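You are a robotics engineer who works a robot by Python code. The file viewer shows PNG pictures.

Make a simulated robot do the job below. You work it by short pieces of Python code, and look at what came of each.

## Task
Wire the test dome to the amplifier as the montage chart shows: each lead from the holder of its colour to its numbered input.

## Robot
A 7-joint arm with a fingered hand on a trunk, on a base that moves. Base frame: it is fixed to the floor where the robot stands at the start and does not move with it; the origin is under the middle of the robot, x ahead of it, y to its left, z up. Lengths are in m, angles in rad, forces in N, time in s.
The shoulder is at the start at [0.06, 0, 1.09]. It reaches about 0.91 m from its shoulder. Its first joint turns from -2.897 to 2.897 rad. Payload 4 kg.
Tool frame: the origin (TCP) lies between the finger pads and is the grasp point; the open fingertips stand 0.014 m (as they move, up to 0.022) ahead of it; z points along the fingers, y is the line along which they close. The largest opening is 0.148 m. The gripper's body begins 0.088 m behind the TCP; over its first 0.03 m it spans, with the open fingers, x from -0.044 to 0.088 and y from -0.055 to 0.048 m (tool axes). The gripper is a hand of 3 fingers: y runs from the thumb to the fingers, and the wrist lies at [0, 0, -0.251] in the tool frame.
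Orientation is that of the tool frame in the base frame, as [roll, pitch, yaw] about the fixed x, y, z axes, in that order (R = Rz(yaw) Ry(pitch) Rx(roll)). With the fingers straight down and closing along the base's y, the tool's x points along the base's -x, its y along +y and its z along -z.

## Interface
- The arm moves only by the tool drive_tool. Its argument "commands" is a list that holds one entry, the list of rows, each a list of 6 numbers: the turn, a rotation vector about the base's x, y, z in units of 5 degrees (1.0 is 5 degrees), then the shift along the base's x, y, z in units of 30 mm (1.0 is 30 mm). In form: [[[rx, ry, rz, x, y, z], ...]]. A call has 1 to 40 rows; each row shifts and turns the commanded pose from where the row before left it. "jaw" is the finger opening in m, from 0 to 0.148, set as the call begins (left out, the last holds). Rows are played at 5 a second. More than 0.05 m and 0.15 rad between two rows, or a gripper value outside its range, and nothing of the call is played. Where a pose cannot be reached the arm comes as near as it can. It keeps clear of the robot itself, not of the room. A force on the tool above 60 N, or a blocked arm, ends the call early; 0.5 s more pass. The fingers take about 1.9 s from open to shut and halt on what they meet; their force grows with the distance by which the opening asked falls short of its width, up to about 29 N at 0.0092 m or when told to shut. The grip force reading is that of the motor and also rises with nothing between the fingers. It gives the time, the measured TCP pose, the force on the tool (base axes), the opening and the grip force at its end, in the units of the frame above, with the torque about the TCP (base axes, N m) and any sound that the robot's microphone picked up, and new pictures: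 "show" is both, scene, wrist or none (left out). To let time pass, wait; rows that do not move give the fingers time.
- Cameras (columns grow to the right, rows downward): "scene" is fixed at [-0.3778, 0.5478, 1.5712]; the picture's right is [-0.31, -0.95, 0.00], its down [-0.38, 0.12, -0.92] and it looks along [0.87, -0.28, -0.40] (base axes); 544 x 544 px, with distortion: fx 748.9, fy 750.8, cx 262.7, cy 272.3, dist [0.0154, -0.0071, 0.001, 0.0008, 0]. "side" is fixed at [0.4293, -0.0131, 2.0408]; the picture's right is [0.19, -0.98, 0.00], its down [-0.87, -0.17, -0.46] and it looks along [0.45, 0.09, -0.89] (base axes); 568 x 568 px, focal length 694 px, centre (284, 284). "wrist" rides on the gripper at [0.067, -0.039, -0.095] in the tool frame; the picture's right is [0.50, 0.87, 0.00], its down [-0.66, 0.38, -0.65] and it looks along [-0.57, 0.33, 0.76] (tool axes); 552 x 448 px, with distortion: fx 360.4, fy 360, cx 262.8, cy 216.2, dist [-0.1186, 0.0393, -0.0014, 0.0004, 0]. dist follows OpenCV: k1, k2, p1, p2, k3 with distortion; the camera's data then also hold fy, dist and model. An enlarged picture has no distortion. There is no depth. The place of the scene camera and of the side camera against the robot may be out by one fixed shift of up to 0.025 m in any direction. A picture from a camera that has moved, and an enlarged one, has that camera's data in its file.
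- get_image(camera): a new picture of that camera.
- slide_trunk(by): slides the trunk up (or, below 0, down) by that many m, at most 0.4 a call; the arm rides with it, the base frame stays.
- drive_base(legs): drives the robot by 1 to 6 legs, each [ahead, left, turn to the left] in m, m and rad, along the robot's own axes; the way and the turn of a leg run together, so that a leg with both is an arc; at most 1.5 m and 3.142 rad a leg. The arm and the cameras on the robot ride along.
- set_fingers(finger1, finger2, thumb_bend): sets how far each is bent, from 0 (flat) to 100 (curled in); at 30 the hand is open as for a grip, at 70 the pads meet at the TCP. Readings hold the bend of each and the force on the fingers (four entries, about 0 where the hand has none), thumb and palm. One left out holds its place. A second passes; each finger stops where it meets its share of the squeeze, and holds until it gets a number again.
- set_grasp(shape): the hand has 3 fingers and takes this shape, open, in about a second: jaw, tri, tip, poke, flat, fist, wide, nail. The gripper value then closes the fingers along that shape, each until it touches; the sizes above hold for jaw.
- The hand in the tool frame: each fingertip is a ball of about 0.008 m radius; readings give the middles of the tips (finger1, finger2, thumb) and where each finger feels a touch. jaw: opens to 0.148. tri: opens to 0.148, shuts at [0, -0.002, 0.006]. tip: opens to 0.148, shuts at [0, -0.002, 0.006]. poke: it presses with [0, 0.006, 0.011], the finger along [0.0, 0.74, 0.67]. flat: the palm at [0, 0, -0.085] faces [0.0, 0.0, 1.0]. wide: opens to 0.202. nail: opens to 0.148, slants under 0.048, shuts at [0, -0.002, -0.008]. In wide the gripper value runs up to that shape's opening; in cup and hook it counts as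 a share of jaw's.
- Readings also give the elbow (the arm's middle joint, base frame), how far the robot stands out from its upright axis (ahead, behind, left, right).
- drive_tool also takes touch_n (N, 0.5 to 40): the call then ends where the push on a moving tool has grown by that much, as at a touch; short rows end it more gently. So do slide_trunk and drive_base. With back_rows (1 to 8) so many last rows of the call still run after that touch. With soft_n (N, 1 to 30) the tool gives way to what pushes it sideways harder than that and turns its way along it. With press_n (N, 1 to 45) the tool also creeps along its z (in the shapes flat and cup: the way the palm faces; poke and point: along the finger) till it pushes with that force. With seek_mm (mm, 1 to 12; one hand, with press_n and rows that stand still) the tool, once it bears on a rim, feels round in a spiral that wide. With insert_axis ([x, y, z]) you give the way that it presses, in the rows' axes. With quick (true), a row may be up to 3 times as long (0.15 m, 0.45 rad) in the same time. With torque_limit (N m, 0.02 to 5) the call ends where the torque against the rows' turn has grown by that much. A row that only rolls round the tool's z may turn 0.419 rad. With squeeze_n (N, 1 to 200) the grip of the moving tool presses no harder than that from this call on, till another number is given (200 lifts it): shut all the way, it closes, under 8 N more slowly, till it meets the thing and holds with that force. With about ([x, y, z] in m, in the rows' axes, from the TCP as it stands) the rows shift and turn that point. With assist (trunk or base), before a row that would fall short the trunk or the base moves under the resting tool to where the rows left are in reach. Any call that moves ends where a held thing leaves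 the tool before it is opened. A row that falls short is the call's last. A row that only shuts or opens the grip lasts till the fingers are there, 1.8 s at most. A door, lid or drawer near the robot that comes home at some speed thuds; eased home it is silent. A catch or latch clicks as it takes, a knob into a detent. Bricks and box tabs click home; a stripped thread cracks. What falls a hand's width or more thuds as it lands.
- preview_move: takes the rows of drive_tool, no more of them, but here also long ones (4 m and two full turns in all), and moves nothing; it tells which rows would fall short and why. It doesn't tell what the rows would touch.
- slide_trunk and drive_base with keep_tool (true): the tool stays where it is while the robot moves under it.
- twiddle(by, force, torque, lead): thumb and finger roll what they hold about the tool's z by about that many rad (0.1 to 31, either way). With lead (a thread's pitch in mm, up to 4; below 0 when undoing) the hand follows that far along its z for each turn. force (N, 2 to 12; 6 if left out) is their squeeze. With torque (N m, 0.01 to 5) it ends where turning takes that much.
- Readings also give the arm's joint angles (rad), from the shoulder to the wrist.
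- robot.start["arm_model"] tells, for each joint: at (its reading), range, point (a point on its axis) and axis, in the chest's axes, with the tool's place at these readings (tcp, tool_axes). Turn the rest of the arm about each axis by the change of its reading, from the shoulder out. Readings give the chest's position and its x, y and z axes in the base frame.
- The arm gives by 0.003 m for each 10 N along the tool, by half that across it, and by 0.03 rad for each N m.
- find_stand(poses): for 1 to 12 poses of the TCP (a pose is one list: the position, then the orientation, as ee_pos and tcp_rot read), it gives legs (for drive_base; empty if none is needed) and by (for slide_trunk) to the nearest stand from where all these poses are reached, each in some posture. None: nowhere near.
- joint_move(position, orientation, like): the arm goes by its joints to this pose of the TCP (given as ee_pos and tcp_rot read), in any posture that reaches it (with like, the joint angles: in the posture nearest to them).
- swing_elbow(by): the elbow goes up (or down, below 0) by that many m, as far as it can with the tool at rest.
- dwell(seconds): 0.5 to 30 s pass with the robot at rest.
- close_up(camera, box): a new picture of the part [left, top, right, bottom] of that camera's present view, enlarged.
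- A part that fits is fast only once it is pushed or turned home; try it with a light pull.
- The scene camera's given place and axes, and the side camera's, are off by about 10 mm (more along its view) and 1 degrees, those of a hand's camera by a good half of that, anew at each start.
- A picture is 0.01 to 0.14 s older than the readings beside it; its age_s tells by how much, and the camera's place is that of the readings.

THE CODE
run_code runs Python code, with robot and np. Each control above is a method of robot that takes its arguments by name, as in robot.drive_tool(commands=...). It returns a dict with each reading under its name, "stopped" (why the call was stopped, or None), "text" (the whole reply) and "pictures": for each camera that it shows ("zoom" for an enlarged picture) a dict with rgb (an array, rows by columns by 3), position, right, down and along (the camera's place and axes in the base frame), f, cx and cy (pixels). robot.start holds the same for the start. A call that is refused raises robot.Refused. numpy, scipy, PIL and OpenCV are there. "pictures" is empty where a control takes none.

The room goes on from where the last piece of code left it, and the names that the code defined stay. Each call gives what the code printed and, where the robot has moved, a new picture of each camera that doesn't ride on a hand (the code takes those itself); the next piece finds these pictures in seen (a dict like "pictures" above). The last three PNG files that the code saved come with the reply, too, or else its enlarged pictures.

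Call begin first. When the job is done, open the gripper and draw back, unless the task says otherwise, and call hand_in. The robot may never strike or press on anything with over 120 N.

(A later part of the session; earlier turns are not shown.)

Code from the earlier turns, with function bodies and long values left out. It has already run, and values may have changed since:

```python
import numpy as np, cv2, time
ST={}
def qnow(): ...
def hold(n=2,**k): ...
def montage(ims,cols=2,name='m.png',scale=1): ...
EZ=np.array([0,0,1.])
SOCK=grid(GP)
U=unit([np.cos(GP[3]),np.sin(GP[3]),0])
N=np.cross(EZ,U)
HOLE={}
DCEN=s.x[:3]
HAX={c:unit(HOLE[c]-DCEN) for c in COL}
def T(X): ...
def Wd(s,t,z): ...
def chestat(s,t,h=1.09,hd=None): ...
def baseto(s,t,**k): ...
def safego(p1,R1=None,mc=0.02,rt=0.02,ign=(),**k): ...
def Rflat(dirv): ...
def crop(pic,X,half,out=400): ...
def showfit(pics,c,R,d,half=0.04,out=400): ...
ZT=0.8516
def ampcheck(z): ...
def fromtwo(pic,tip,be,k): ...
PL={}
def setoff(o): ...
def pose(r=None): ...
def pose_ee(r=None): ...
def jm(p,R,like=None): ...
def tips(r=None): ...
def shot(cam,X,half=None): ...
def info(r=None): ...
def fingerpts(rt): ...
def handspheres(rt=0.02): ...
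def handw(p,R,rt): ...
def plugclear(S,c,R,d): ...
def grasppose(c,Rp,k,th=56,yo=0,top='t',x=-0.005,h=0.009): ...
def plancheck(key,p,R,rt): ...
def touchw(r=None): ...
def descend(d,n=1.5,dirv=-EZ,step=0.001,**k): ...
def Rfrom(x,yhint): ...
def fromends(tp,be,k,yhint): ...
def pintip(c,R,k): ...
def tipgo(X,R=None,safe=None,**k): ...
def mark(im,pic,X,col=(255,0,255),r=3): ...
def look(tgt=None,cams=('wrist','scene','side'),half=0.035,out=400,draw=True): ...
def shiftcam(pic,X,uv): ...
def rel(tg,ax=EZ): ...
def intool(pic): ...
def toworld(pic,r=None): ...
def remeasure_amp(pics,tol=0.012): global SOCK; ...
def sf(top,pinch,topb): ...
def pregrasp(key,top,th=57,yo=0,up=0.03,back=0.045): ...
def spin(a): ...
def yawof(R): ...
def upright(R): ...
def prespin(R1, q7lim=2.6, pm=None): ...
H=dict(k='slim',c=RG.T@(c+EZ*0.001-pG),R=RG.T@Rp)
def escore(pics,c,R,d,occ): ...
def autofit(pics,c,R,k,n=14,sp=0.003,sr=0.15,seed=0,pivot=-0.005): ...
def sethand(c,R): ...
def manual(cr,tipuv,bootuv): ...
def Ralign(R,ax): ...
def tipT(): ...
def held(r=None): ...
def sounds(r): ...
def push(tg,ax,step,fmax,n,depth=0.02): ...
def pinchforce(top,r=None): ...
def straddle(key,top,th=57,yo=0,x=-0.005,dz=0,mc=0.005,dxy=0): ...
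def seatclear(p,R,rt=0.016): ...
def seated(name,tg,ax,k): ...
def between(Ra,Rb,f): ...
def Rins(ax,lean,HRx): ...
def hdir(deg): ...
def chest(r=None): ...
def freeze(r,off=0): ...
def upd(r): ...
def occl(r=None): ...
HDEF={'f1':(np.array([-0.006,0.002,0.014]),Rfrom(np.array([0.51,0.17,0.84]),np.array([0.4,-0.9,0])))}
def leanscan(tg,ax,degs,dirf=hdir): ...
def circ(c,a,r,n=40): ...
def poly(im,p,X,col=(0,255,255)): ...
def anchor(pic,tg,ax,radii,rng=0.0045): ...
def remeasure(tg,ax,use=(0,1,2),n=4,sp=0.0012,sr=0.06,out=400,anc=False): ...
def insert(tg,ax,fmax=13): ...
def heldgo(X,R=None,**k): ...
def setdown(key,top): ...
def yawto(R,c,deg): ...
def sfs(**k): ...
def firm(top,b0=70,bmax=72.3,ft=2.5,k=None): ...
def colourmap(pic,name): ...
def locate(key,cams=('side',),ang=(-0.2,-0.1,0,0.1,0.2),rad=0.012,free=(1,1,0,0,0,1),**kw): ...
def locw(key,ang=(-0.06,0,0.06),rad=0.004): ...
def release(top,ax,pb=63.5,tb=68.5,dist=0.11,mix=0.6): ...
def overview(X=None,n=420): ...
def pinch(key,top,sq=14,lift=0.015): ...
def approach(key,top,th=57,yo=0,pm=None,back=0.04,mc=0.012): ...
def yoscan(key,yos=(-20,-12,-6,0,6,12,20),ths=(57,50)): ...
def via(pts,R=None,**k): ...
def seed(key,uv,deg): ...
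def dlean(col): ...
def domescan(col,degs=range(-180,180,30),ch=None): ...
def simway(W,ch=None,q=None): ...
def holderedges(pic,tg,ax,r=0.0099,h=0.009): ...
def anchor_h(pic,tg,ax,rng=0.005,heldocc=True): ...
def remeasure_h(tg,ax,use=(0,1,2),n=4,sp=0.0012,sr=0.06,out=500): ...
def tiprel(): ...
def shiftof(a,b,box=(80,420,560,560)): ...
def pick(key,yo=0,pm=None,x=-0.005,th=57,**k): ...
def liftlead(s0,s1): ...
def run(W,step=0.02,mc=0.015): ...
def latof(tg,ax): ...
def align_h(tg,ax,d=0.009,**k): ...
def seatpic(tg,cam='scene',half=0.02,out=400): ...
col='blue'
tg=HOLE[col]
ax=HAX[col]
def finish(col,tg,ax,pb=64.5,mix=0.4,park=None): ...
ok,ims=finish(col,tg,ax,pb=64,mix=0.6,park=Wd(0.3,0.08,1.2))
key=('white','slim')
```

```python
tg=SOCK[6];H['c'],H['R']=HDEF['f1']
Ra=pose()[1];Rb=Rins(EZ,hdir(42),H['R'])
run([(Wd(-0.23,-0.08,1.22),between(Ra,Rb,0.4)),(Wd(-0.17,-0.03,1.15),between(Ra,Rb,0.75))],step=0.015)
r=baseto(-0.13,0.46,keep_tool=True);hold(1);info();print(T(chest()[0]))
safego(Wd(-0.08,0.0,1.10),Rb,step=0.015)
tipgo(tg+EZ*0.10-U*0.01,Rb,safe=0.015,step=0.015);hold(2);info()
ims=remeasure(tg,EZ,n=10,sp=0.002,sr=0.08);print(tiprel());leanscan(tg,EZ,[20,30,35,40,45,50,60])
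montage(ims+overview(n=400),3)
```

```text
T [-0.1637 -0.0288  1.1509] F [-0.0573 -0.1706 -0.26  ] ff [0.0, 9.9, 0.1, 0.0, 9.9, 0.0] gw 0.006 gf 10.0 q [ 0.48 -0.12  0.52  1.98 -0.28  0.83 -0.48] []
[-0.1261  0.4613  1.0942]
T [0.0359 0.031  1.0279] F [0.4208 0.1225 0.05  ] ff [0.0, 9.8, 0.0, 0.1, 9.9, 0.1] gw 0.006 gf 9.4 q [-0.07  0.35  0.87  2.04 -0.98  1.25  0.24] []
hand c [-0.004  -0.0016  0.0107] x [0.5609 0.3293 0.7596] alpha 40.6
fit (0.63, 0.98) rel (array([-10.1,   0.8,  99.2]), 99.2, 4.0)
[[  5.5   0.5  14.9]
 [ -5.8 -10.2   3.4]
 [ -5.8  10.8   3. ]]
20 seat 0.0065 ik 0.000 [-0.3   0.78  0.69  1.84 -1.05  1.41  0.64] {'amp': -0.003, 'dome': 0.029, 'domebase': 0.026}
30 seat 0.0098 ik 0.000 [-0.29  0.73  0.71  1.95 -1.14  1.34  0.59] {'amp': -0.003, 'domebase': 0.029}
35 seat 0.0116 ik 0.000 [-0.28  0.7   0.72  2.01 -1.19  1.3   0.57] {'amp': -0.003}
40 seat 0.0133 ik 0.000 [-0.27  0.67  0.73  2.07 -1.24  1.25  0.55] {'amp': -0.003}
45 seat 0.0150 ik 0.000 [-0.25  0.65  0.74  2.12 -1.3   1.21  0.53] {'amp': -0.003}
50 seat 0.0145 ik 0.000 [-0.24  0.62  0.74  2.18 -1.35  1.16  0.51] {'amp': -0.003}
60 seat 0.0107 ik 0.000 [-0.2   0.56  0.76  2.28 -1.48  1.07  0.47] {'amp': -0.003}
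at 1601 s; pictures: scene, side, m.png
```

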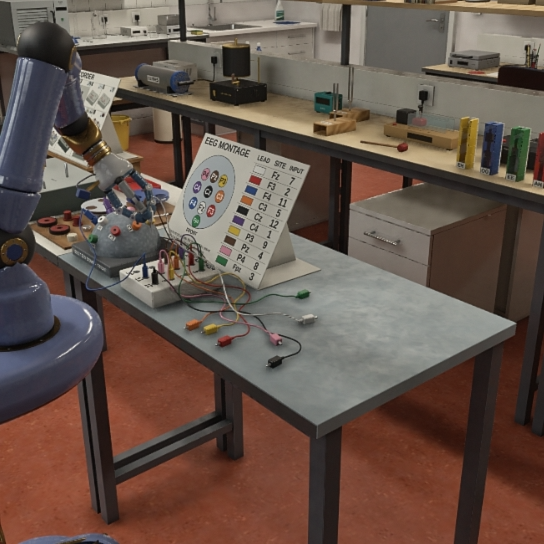

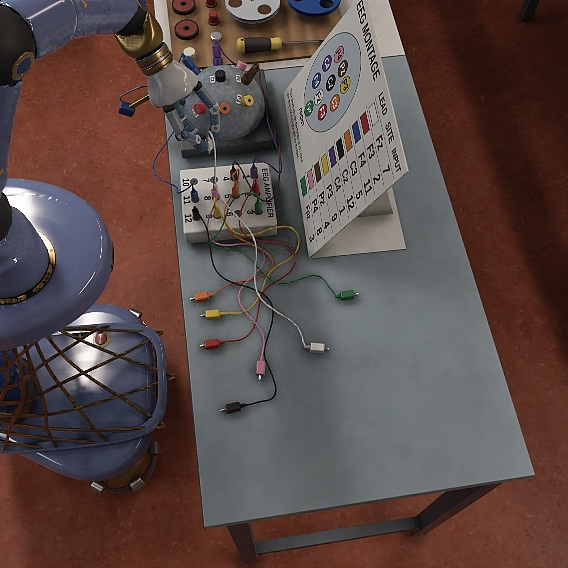

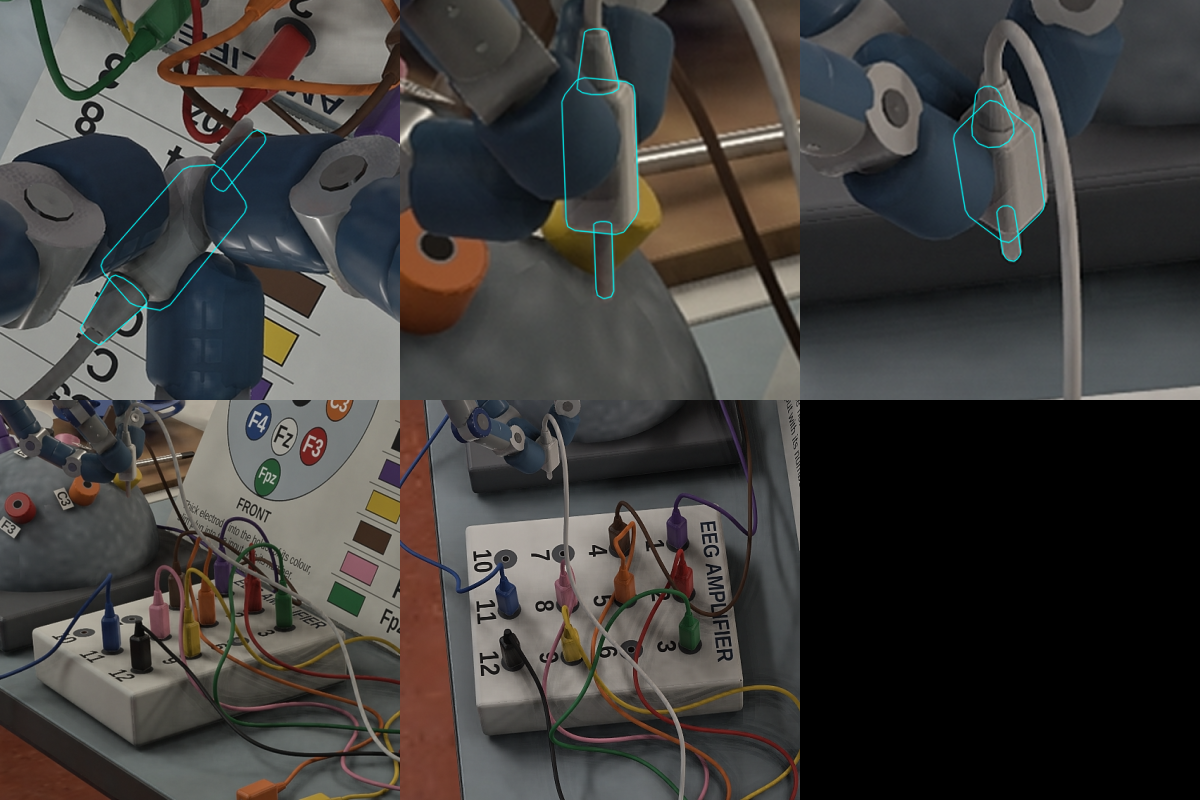

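```python
H['c'],H['R']=H['c']*0.5+HDEF['f1'][0]*0.5,between(H['R'],HDEF['f1'][1],0.5)
Rb=Rins(EZ,hdir(44),H['R'])
tipgo(tg+EZ*0.045+U*0.002,Rb,safe=0.012,step=0.01)
tipgo(tg+EZ*0.010,Rb,fix=1,step=0.004,touch_n=4);hold(2)
ims=remeasure(tg,EZ,n=10,sp=0.002,sr=0.08,anc=True,out=500);montage(ims,3);info();print(tiprel())
```

```text
anchor [([-0.5, -1.4], 1.0, 60), ([0.3, 0.1], 0.92, 60), ([0.0, 0.3], 0.85, 60)]
hand c [-0.0046 -0.0019  0.0109] x [0.5715 0.2601 0.7783] alpha 38.9
fit (0.67, 0.86) rel (array([-1.5,  0.4, 10.7]), 10.7, 2.5)
T [0.0475 0.0309 0.9388] F [-0.2969  0.184  -0.15  ] ff [0.0, 9.9, 0.0, 0.0, 9.9, 0.0] gw 0.006 gf 9.6 q [-0.21  0.58  0.78  2.1  -1.22  1.21  0.48] []
[[ 5.4  0.1 15.7]
 [-6.3 -9.7  3.9]
 [-4.8 11.2  3.6]]
at 1606 s; pictures: scene, side, m.png
```

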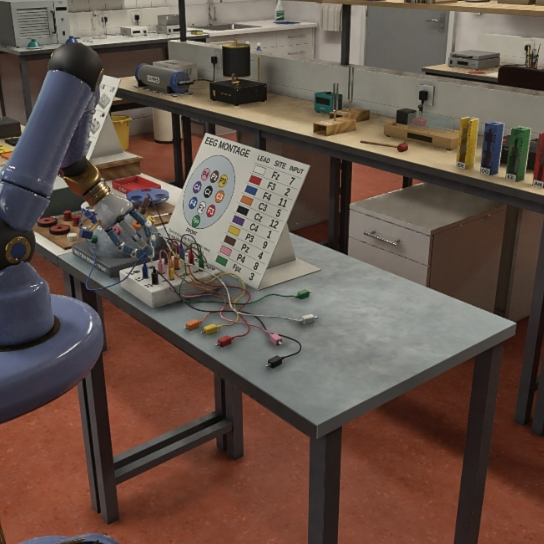

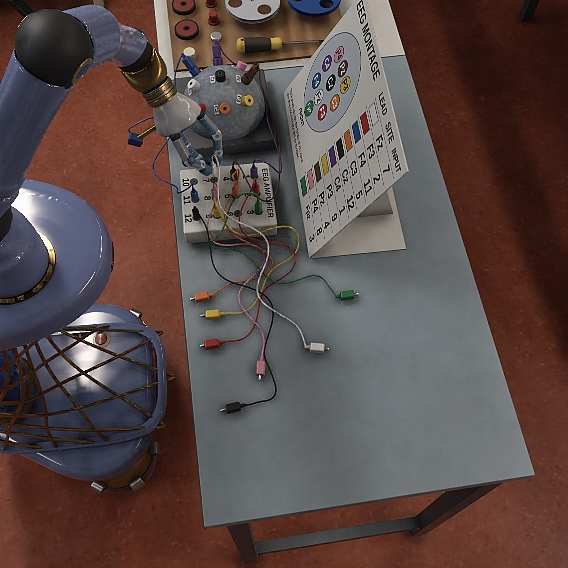

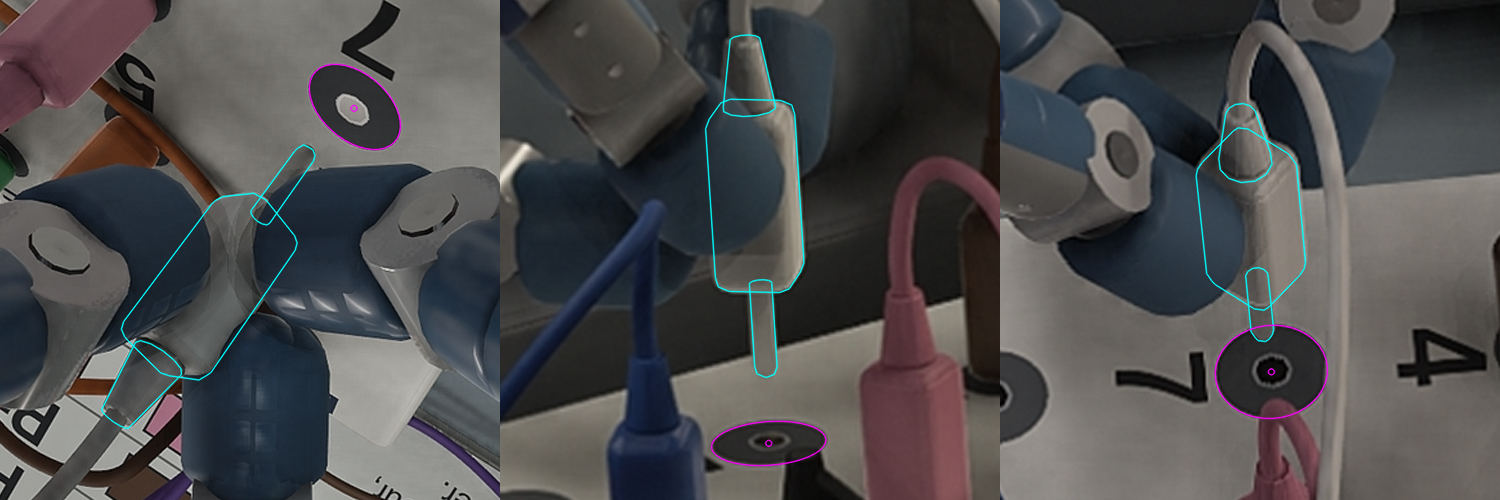

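```python
ok,ims=finish('white',tg,EZ,park=Wd(-0.1,0.10,1.18))
if ok:
    key=('white','thick');seed(key,(318,348),-102);ims+=locate(key,ang=(-0.3,-0.15,0,0.15,0.3))
    H['c'],H['R']=HDEF['thick'];domescan('white',ch=chestat(0.1,0.5,1.092))
montage(ims,3)
```

```text
(array([-0.9,  0.1,  2.1]), 2.1, 0.0)
(array([-0.5,  0.6, -0.3]), -0.3, 0.1) Fax -0.7 lat 1.0 0.1 10.0 10.0  
(array([-0.8,  1.1, -3.4]), -3.4, 0.1) Fax -0.9 lat 0.9 0.2 10.3 9.7  
(array([-0.5,  0.6, -3.6]), -3.6, 0.0) Fax 1.7 lat 1.0 0.0 10.2 10.0  
(array([-1.1,  0.6, -5.7]), -5.7, 0.1) Fax 2.3 lat 0.4 0.0 10.5 9.8  
(array([-0.9, -0. , -8.3]), -8.3, 0.0) Fax 4.5 lat 1.2 0.0 10.6 10.0  
(array([-1.4,  0. , -9.1]), -9.1, 0.1) Fax 5.1 lat 0.7 0.0 10.7 10.1  
(array([ -0.9,   0.6, -11.1]), -11.1, 0.1) Fax 8.1 lat 1.2 0.0 11.8 9.9  
(array([ -1.2,   0.7, -13.5]), -13.5, 0.1) Fax 7.2 lat 3.1 0.1 12.2 9.5  
(array([  0.2,  -0. , -14.6]), -14.6, 0.1) Fax 8.9 lat 1.4 1.8 8.7 8.5 snap 
snap True
T [0.048  0.0314 0.9136] F [1.2662 0.6299 8.9   ] ff [1.8, 8.7, 0.1, 0.0, 8.5, 0.0] gw 0.0042 gf 9.5 q [-0.22  0.63  0.76  2.14 -1.31  1.17  0.6 ] [('heard', 'snap')]
opened [-0.6045 -1.8013  6.1   ] [6.1, 0.0, 0.0, 0.1, 0.0, 0.1]
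up None [-0.0325 -0.411  -0.4   ] 
up None [ 0.476   0.7896 -0.4   ] 
released True
('white', 'thick') at [-0.3229 -0.1328  0.8586] moved [0.4 1.8 0. ] dir -102 edge 0.64 col 0.62
-180 handdir [-0.03  0.94  0.33] holders 0.010 seat 0.035 {} 0 
-150 handdir [-0.31  0.87  0.38] holders 0.016 seat 0.038 {} 0 
-120 handdir [-0.51  0.7   0.5 ] holders 0.019 seat 0.043 {} 0 
-90 handdir [-0.58  0.47  0.67] holders 0.012 seat 0.049 {} 0 
-60 handdir [-0.5   0.25  0.83] holders 0.020 seat 0.044 {} 4 [-0.7  0.2 -0.8  2.3  1.1  0.8  1.1]
-30 handdir [-0.28  0.08  0.95] holders 0.027 seat 0.038 {} 4 [-0.9  0.3 -0.8  2.1  0.7  0.9  1.1]
0 handdir [-0.    0.03  1.  ] holders 0.018 seat 0.033 {} 4 [-0.9  0.3 -0.6  2.   0.2  0.9  1.2]
30 handdir [0.28 0.1  0.95] holders 0.024 seat 0.034 {} 5 [ 0.2  0.4  0.9  1.9 -0.7  1.1  1.7]
60 handdir [0.48 0.27 0.83] holders 0.023 seat 0.020 {} 4 [-1.   0.4 -0.3  2.  -0.6  1.   1.2]
90 handdir [0.55 0.5  0.67] holders 0.013 seat -0.000 {} 2 [-0.7  0.4  0.1  2.1 -1.1  1.1  1.3]
120 handdir [0.47 0.73 0.5 ] holders 0.017 seat 0.011 {} 2 [-0.3  0.5  0.7  2.4 -1.5  1.4  1.3]
150 handdir [0.26 0.89 0.38] holders 0.019 seat 0.030 {} 0
at 1628 s; pictures: scene, side, m.png
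```

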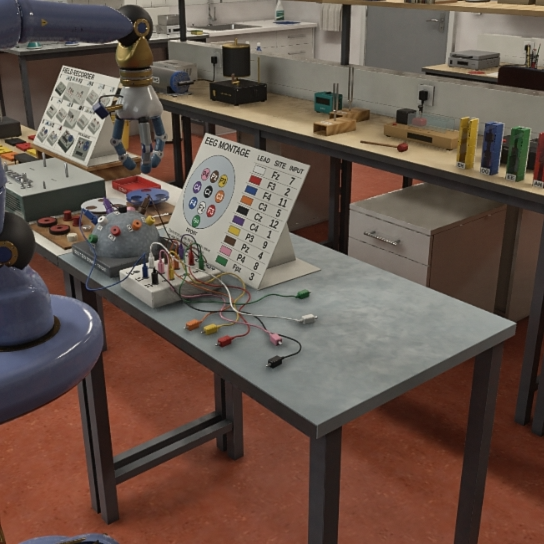

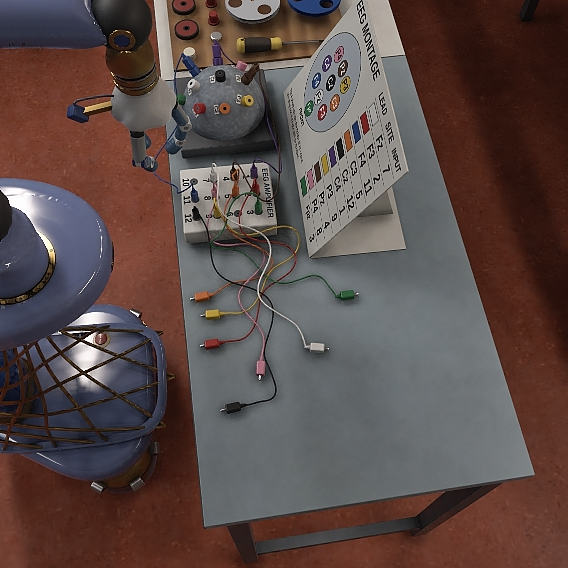

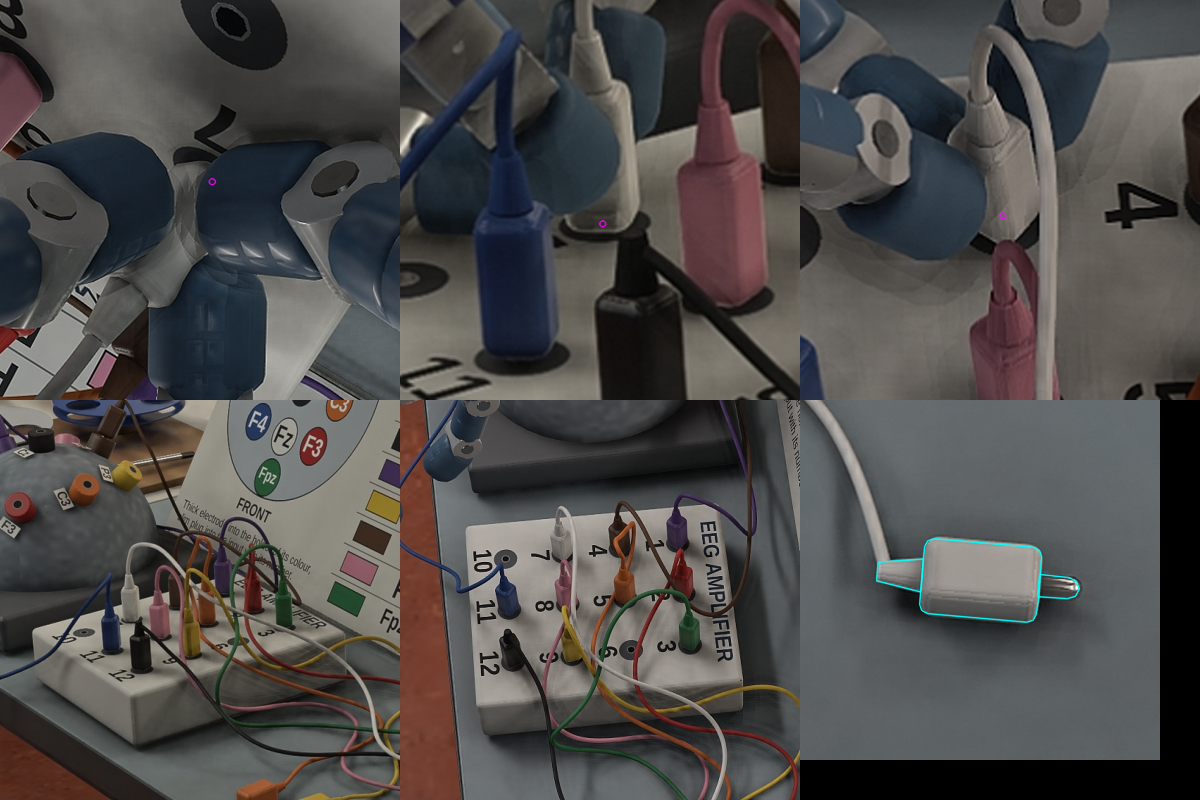

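```python
safego(Wd(-0.22,-0.04,1.15));r=baseto(-0.13,0.53);hold(1);print(T(chest()[0]))
safego(Wd(-0.27,-0.06,1.12));r=upd(robot.swing_elbow(by=0.2));info()
ok=pick(key,0,pm=Wd(-0.28,-0.05,1.10),x=-0.004)
```

```text
[-0.1297  0.5287  1.0934]
T [-0.2701 -0.0593  1.1205] F [ 0.2526 -0.1903 -0.1   ] ff [0.0, 0.1, 0.0, 0.0, 0.1, 0.1] gw 0.0307 gf 0.0 q [ 0.35  0.61  0.21  1.02 -0.11  1.52 -1.44] []
check ({}, {'table': 0.0014})
T [-0.3129 -0.088   0.9018] F [-0.1779 -0.3728 -0.34  ] ff [0.1, 0.1, 0.0, 0.1, 0.0, 0.0] gw 0.0263 gf 0.0 q [ 0.96  0.83  0.7   2.14  0.13 -0.66  0.4 ] []
('white', 'thick') at [-0.3246 -0.1336  0.8566] moved [-1.7 -0.9  0. ] dir -100 edge 0.65 col 0.45
straddle tips z [0.8583 0.8578] touch [None, None, array([-0.3069, -0.1368,  0.8489])] [0.1, 0.0, 0.0, 0.0, 1.8, 0.0]
straddled True
narrow ([3.6, 3.7], 0.1)
shut ([9.0, 9.2], 2.0) [[0.005, 0.0029, 0.0002], [-0.012, 0.009, 0.0057], [0.0003, -0.0138, 0.0046]]
frozen ([9.3, 9.3], 0.0) [None, array([-0.332 , -0.1294,  0.8612]), array([-0.3167, -0.131 ,  0.8603])]
lifted ([9.3, 9.4], 0.1) [[0.0134, 0.0066, 0.0033], [-0.012, 0.009, 0.0057], [0.0003, -0.0138, 0.0046]] 
held True
T [-0.3245 -0.129   0.8829] F [ 0.1104 -0.1425 -0.23  ] ff [0.1, 9.3, 0.0, 0.1, 9.4, 0.0] gw 0.01 gf 9.8 q [ 0.9   0.93  0.66  1.96  0.09 -0.56  0.37] []
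at 1659 s; pictures: scene, side, m.png
```

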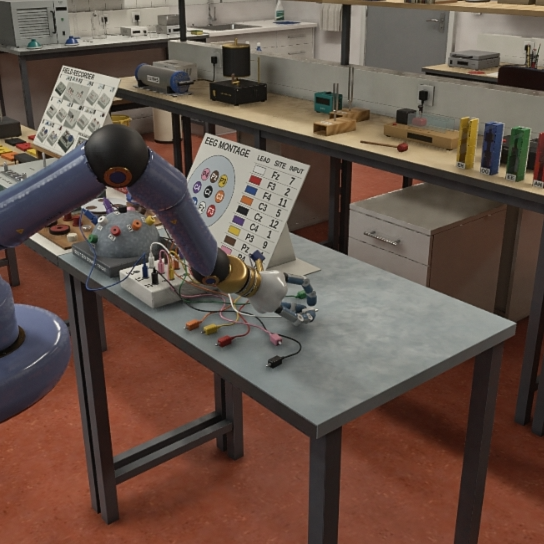

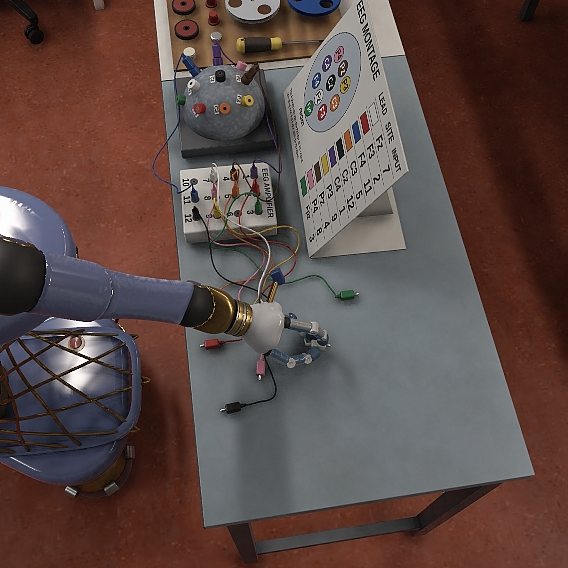

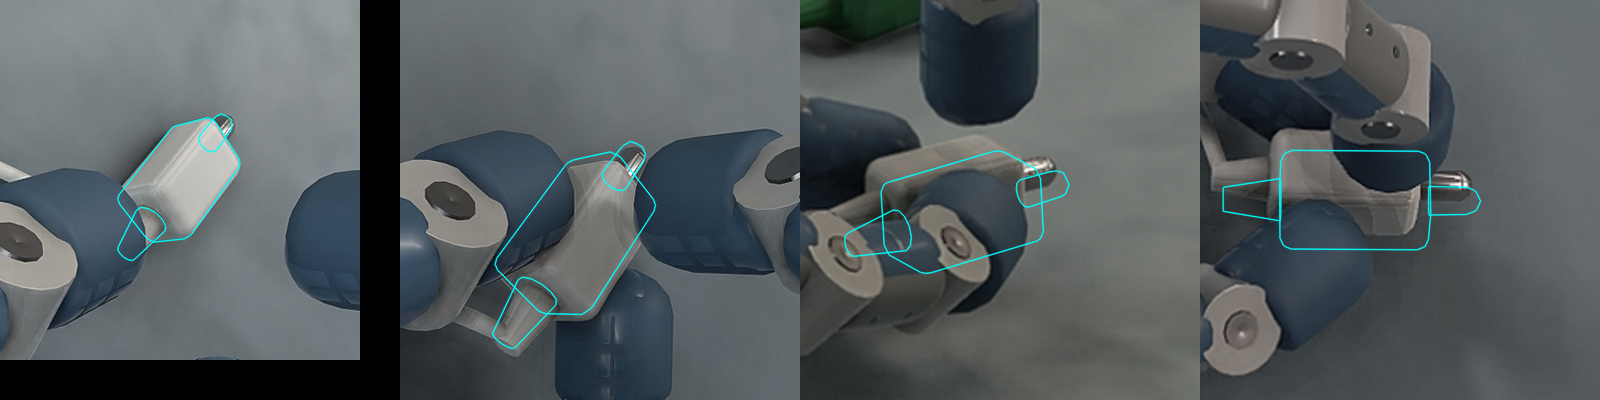

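```python
HDEF['thick']=(np.array([-0.004,-0.002,0.0115]),Rfrom(np.array([0.475,0.257,0.842]),HDEF['thick'][1][:,1]));H['c'],H['R']=HDEF['thick']
col='white';tg=HOLE[col];ax=HAX[col];Ra=pose()[1];Rb=Rins(ax,dlean(col)(28),H['R']);Rm=Rins(EZ,hdir(-80),H['R'])
safego(pose()[0]+EZ*0.06,mc=0.003,step=0.015)
run([(Wd(-0.29,-0.11,1.02),Ra),(Wd(-0.27,-0.09,1.06),between(Ra,Rm,0.3)),(Wd(-0.23,-0.06,1.10),between(Ra,Rm,0.55))]);info()
Ra=pose()[1]
run([(Wd(-0.16,0.01,1.2),between(Ra,Rb,0.4)),(Wd(-0.10,0.08,1.28),between(Ra,Rb,0.6))]);info()
r=baseto(0.12,0.53);hold(1);print(T(chest()[0]));info()
Ra=pose()[1]
W=[(Wd(0.19,0.14,1.18),between(Ra,Rb,0.6)),(Wd(0.21,0.14,1.06),Rb),(tg+ax*0.05-Rb@tipT(),Rb)]
simway(W);run(W,step=0.015);hold(2);info()
ims=remeasure(tg,ax,n=8,sp=0.002,sr=0.08);print(tiprel())
montage(ims+overview(DCEN+EZ*0.06-U*0.07+N*0.04,n=400),3)
```

```text
T [-0.2307 -0.0592  1.1016] F [ 1.2649 -0.0026  0.    ] ff [0.0, 9.2, 0.2, 0.0, 9.1, 0.0] gw 0.01 gf 9.3 q [-0.09  0.46 -0.34  1.35  0.12  1.21  0.77] []
T [-0.0996  0.0797  1.2813] F [-0.4415  0.5701  0.4   ] ff [0.1, 9.2, 0.1, 0.0, 9.2, 0.1] gw 0.01 gf 8.9 q [-0.43  0.06 -0.22  1.32 -0.19  1.68  0.96] []
[0.1271 0.5296 1.0932]
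T [0.1595 0.0808 1.281 ] F [-0.1613 -0.0092 -0.05  ] ff [0.0, 9.2, 0.0, 0.1, 9.2, 0.0] gw 0.01 gf 8.8 q [-0.43  0.06 -0.22  1.32 -0.19  1.68  0.96] []
[0.19 0.14 1.18] e 0.000 [-0.52 -0.12 -0.12  1.83 -0.27  1.41  1.13] {}
[0.21 0.14 1.06] e 0.000 [-0.55 -0.01 -0.08  2.1  -0.32  1.07  1.25] {}
[0.23 0.09 1.04] e 0.000 [-0.54  0.18 -0.09  1.95 -0.31  1.03  1.25] {}
T [0.2316 0.0893 1.0358] F [-0.4651 -0.0971 -0.01  ] ff [0.1, 9.3, 0.1, 0.1, 9.2, 0.0] gw 0.01 gf 9.0 q [-0.51  0.18 -0.06  1.96 -0.32  1.02  1.26] []
hand c [-0.0038 -0.0032  0.0091] x [0.453  0.2577 0.8535] alpha 31.4
fit (0.69, 0.85) rel (array([-0.7, 31.5, 42.6]), 53.0, 1.4)
[[  5.4  -1.1  19.8]
 [ -3.9 -13.4   0.9]
 [ -4.7  11.1   1.5]]
at 1679 s; pictures: scene, side, m.png
```

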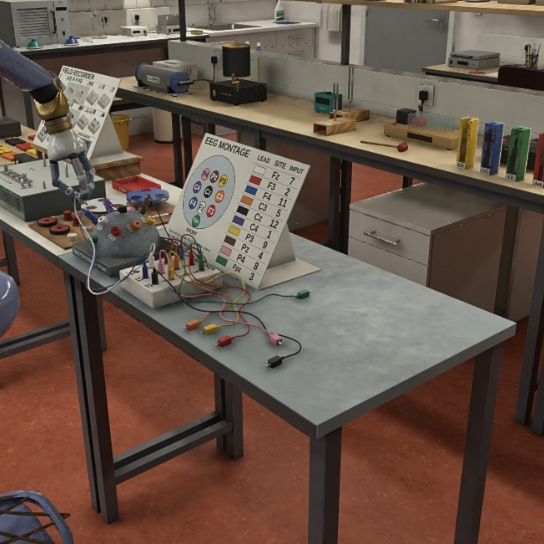

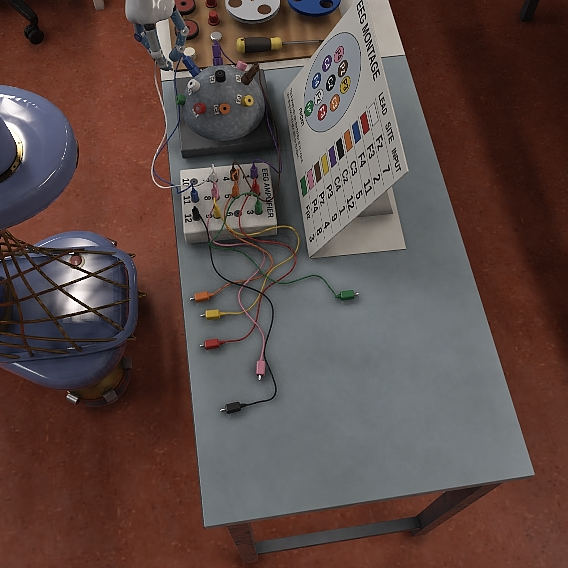

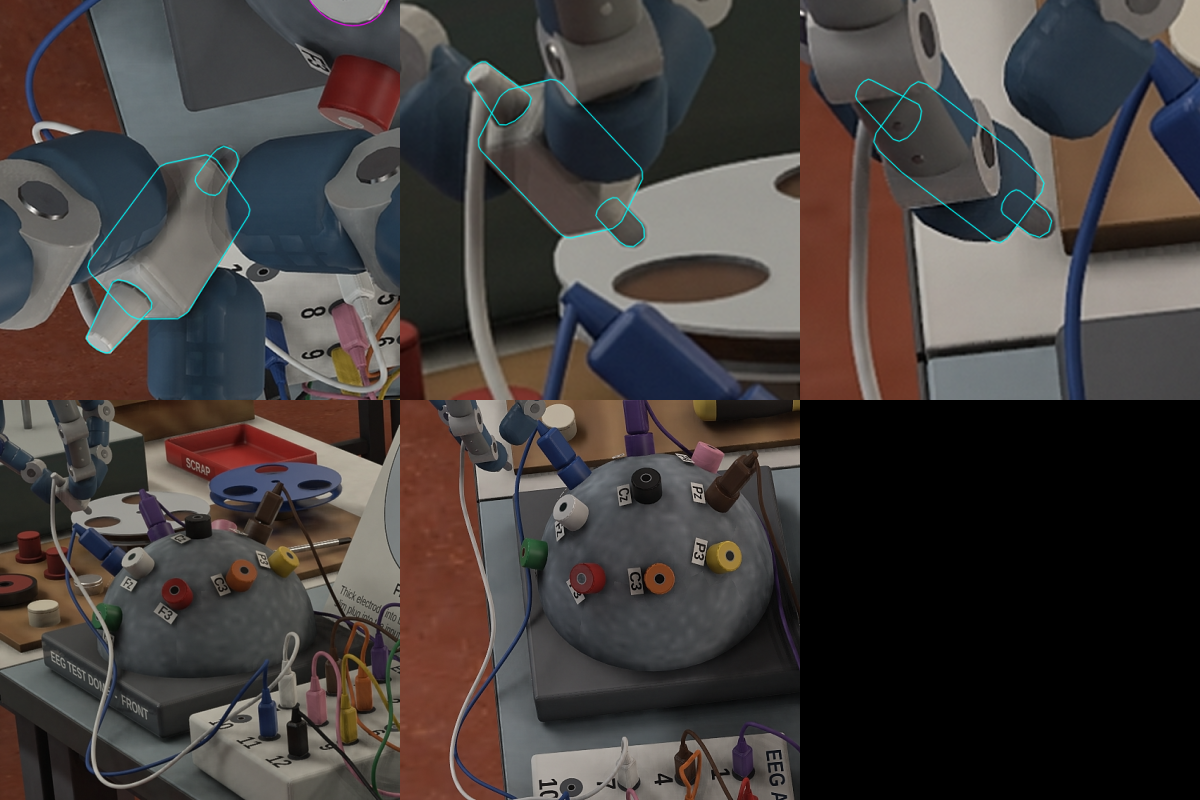

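```python
ims=align_h(tg,ax);montage(ims,3);info()
```

```text
anchor [([0.2, -1.0], 0.8, 116), ([-0.3, -0.5], 0.86, 129), ([0.0, -0.3], 0.8, 129)]
hand c [-0.0056 -0.0029  0.0095] x [0.5028 0.2376 0.8311] alpha 33.8
use [0, 1, 2] fit (0.64, 0.87) rel (array([-1.6,  5.1,  7.5]), 9.0, 3.3) lat [-1.4 -0.3  0.2]
T [0.2306 0.0626 1.0005] F [ 0.0094 -0.0348 -0.23  ] ff [0.1, 9.2, 0.1, 0.0, 9.2, 0.0] gw 0.01 gf 8.9 q [-0.48  0.27 -0.07  1.94 -0.32  0.91  1.24] []
at 1682 s; pictures: scene, side, m.png
```

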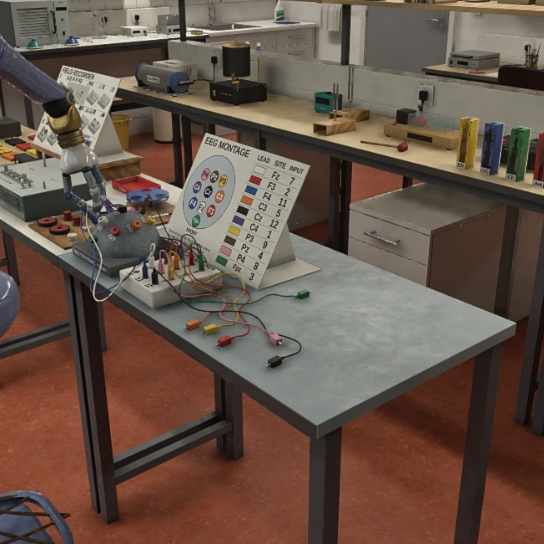

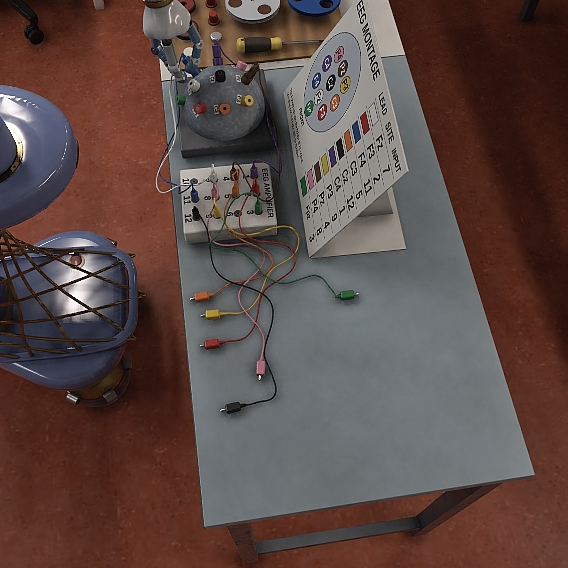

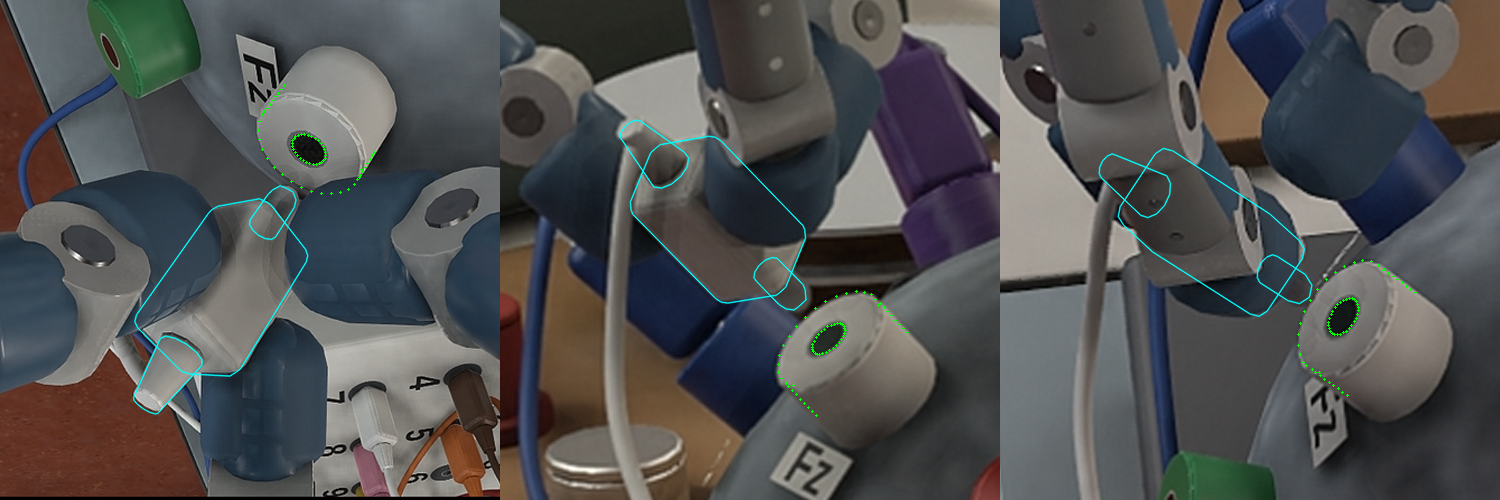

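```python
i1=align_h(tg,ax,d=0.005)
if latof(tg,ax)<2.0:
    ok,ims=finish(col,tg,ax,pb=64,mix=0.6,park=Wd(0.2,0.10,1.2));montage(ims,3)
else:montage(i1,3)
```

```text
anchor [([-0.3, -1.2], 0.75, 86), ([-0.5, -0.5], 0.8, 129), ([0.0, -0.3], 0.73, 124)]
hand c [-0.0054 -0.0024  0.0096] x [0.476  0.2464 0.8442] alpha 32.4
use [0, 1, 2] fit (0.67, 0.85) rel (array([0.4, 2.3, 4.5]), 5.0, 1.6) lat [ 0.5 -0.6  0.5]
(array([-0.3,  1.3,  1.5]), 2.0, 0.3)
(array([0.2, 0.6, 0.7]), 0.9, 0.4) Fax -0.1 lat 0.2 0.0 9.2 9.2  
(array([-0.5, -0.6, -0.9]), -1.1, 0.4) Fax 1.1 lat 1.7 0.1 9.1 9.7  
(array([-0.2, -1.3, -2.1]), -2.5, 0.4) Fax 2.6 lat 0.4 0.0 9.4 9.9  
(array([-1. , -2.3, -3.8]), -4.4, 0.3) Fax 3.6 lat 1.6 0.0 9.5 10.3  
(array([-0.5, -3.5, -4.5]), -5.6, 0.3) Fax 6.1 lat 1.4 0.1 10.0 10.2  
(array([-0.2, -4. , -5.6]), -6.9, 0.3) Fax 7.4 lat 2.3 0.0 10.3 10.7  
(array([-0.2, -6.6, -7.7]), -10.2, 0.4) Fax 6.0 lat 1.0 0.0 9.6 10.8 snap 
snap True
(array([-0.2, -6.6, -8.6]), -10.8, 0.5) Fax 6.6 lat 2.1 0.0 9.3 11.1  
T [0.2333 0.0509 0.9846] F [1.9065 4.4233 5.    ] ff [0.0, 9.3, 0.0, 0.1, 11.1, 0.0] gw 0.0103 gf 10.2 q [-0.48  0.34 -0.07  1.9  -0.32  0.91  1.25] []
opened [0.9493 0.3143 0.5   ] [0.0, 0.0, 0.0, 0.0, 0.0, 0.0]
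up None [ 0.1591  0.474  -0.9   ] 
up None [-0.6006  0.0961 -0.1   ] 
released True
at 1703 s; pictures: scene, side, m.png
```

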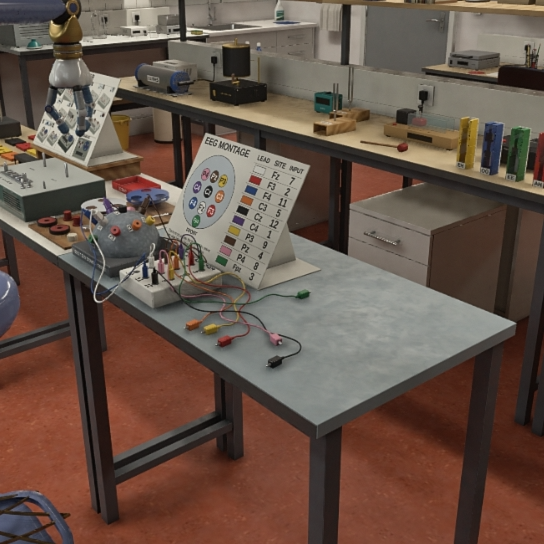

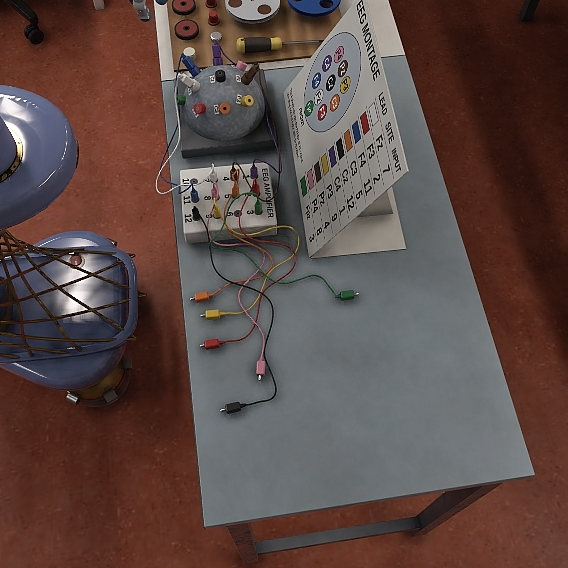

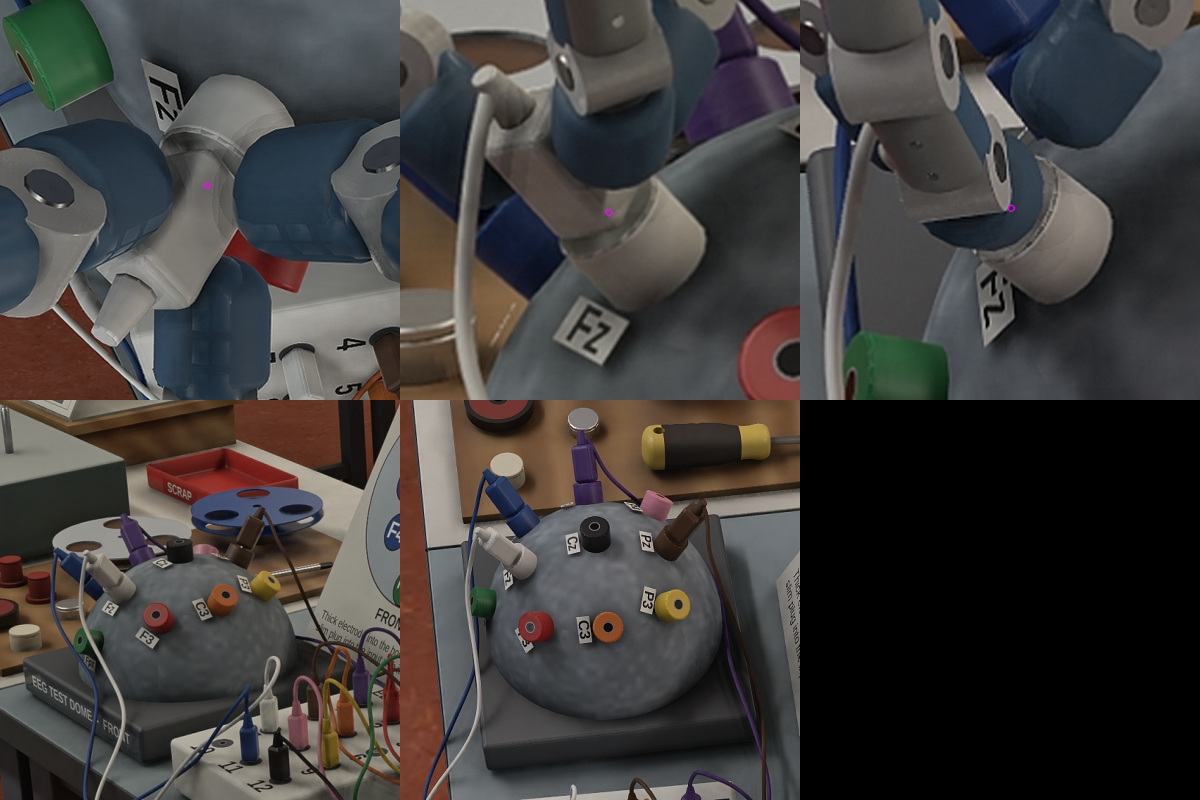

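```python
H['c'],H['R']=HDEF['thick'];domescan('green',degs=range(-180,180,15),ch=chestat(0.1,0.66,1.092))
X=HOLE['green'];a=shot('side',X,50);b=shot('scene',X,45)
ims=[]
for o in (a,b):
    im=o['rgb'].copy();poly(im,o,np.array([X,X+HAX['green']*0.05]));ims.append(im)
montage(ims,2)
```

```text
-180 handdir [-0.03  0.99 -0.16] holders 0.043 seat 0.045 {'table': 0.032, 'domebase': 0.008} 5 [-0.7  1.2 -0.3  2.3 -2.5  1.8  1.4]
-165 handdir [-0.17  0.97 -0.15] holders 0.041 seat 0.042 {'table': 0.032, 'domebase': 0.008} 5 [ 0.9  1.8  0.9  2.3 -0.8 -1.5  2.7]
-150 handdir [-0.3   0.95 -0.1 ] holders 0.038 seat 0.039 {'table': 0.035, 'domebase': 0.008} 5 [ 0.5  1.3  0.6  2.3  2.6  1.7 -0.1]
-135 handdir [-0.41  0.91 -0.02] holders 0.036 seat 0.036 {'table': 0.04, 'domebase': 0.012} 5 [ 0.6  1.2  0.6  2.4  2.5  1.5 -0.2]
-120 handdir [-0.49  0.87  0.08] holders 0.034 seat 0.034 {'domebase': 0.017} 5 [ 0.6  1.   0.6  2.4  2.5  1.3 -0.3]
-105 handdir [-0.55  0.81  0.2 ] holders 0.032 seat 0.031 {'domebase': 0.026} 4 [ 0.6  0.9  0.5  2.4  2.4  1.1 -0.4]
-90 handdir [-0.56  0.76  0.33] holders 0.032 seat 0.030 {'domebase': 0.029} 5 [-0.5  0.8 -0.6  2.4  2.5  1.4  0.1]
-75 handdir [-0.54  0.7   0.46] holders 0.032 seat 0.030 {'domebase': 0.029} 5 [-0.5  0.7 -0.6  2.3  2.3  1.2  0. ]
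-60 handdir [-0.49  0.65  0.58] holders 0.028 seat 0.031 {'domebase': 0.03} 5 [-0.5  0.6 -0.6  2.3  2.2  0.9 -0.1]
-45 handdir [-0.4   0.61  0.68] holders 0.025 seat 0.024 {'domebase': 0.032} 5 [ 0.2  0.4  0.3  2.3  2.3  0.4 -0.6]
-30 handdir [-0.29  0.58  0.76] holders 0.019 seat 0.015 {'domebase': 0.034} 5 [-0.5  0.4 -0.4  2.2  2.   0.4 -0.3]
-15 handdir [-0.16  0.56  0.81] holders 0.014 seat 0.003 {'domebase': 0.036} 5 [-0.   0.4  0.2  2.2  1.2 -0.1  0.2]
0 handdir [-0.02  0.56  0.83] holders 0.012 seat -0.002 {'domebase': 0.039} 5 [-0.5  0.4 -0.2  2.1 -1.   0.1  2.4]
15 handdir [0.12 0.57 0.81] holders 0.014 seat 0.002 {'domebase': 0.037} 5 [-0.5  0.4 -0.1  2.1 -1.2  0.3  2.4]
30 handdir [0.25 0.6  0.76] holders 0.019 seat 0.013 {'domebase': 0.034} 5 [-0.6  0.5 -0.1  2.  -1.3  0.5  2.4]
45 handdir [0.36 0.63 0.68] holders 0.024 seat 0.022 {'domebase': 0.031} 5 [-0.6  0.5 -0.   2.  -1.4  0.7  2.3]
60 handdir [0.45 0.68 0.58] holders 0.029 seat 0.020 {'domebase': 0.03} 3 [-0.8  0.6 -0.2  2.   1.7 -0.8 -0.9]
75 handdir [0.5  0.73 0.46] holders 0.032 seat 0.029 {'domebase': 0.028} 2 [-1.   0.7 -0.4  2.  -1.5  0.8  2.1]
90 handdir [0.52 0.79 0.33] holders 0.033 seat 0.031 {'domebase': 0.028} 2 [-1.   0.8 -0.3  2.  -1.6  1.   2.1]
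105 handdir [0.5  0.84 0.2 ] holders 0.033 seat 0.032 {'domebase': 0.027} 2 [-1.   0.9 -0.3  2.1 -1.7  1.1  2. ]
120 handdir [0.44 0.89 0.08] holders 0.034 seat 0.035 {'domebase': 0.019} 2 [-0.9  0.9 -0.2  2.1 -1.9  1.3  1.9]
135 handdir [ 0.35  0.93 -0.02] holders 0.036 seat 0.037 {'domebase': 0.013} 2 [-0.9  1.  -0.2  2.1 -2.   1.4  1.8]
150 handdir [ 0.24  0.97 -0.1 ] holders 0.038 seat 0.039 {'table': 0.037, 'domebase': 0.01} 2 [-0.9  1.1 -0.2  2.2 -2.1  1.6  1.7]
165 handdir [ 0.11  0.98 -0.15] holders 0.041 seat 0.042 {'table': 0.033, 'domebase': 0.008} 4 [-0.8  1.1 -0.2  2.2 -2.3  1.7  1.6]
at 1703 s; pictures: m.png
```

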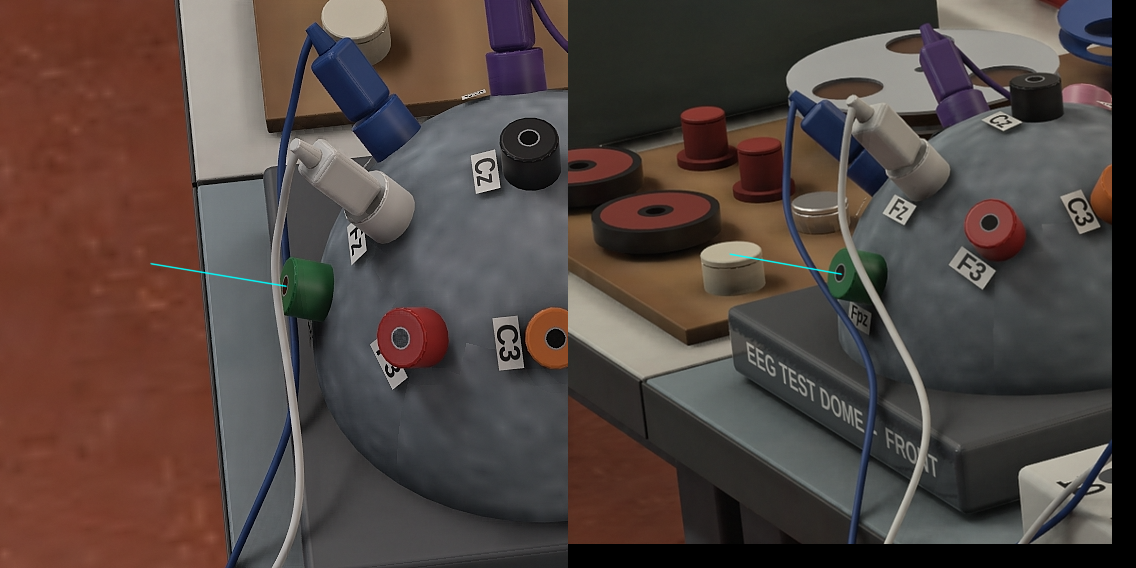

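```python
r=baseto(-0.16,0.53);hold(1);print(T(chest()[0]))
key=('green','thick');seed(key,(347,295),-87);ims=locate(key,ang=(-0.3,-0.15,0,0.15,0.3))
for yo in (0,10,20):print(yo,plancheck(key,*grasppose(*PL[key],'thick',th=57,yo=yo,top='f1'),0.021))
montage([shot('side',Wd(-0.12,-0.04,ZT),85),shot('scene',Wd(-0.1,-0.04,ZT+0.03),70)],2)
```

```text
[-0.16    0.5307  1.0941]
('green', 'thick') at [-0.2247 -0.2043  0.8586] moved [-0.4  0.1  0. ] dir -88 edge 0.65 col 0.79
0 ({}, {'table': 0.0011})
10 ({}, {'table': 0.0011})
20 ({}, {'table': 0.0011})
at 1706 s; pictures: scene, side, m.png
```

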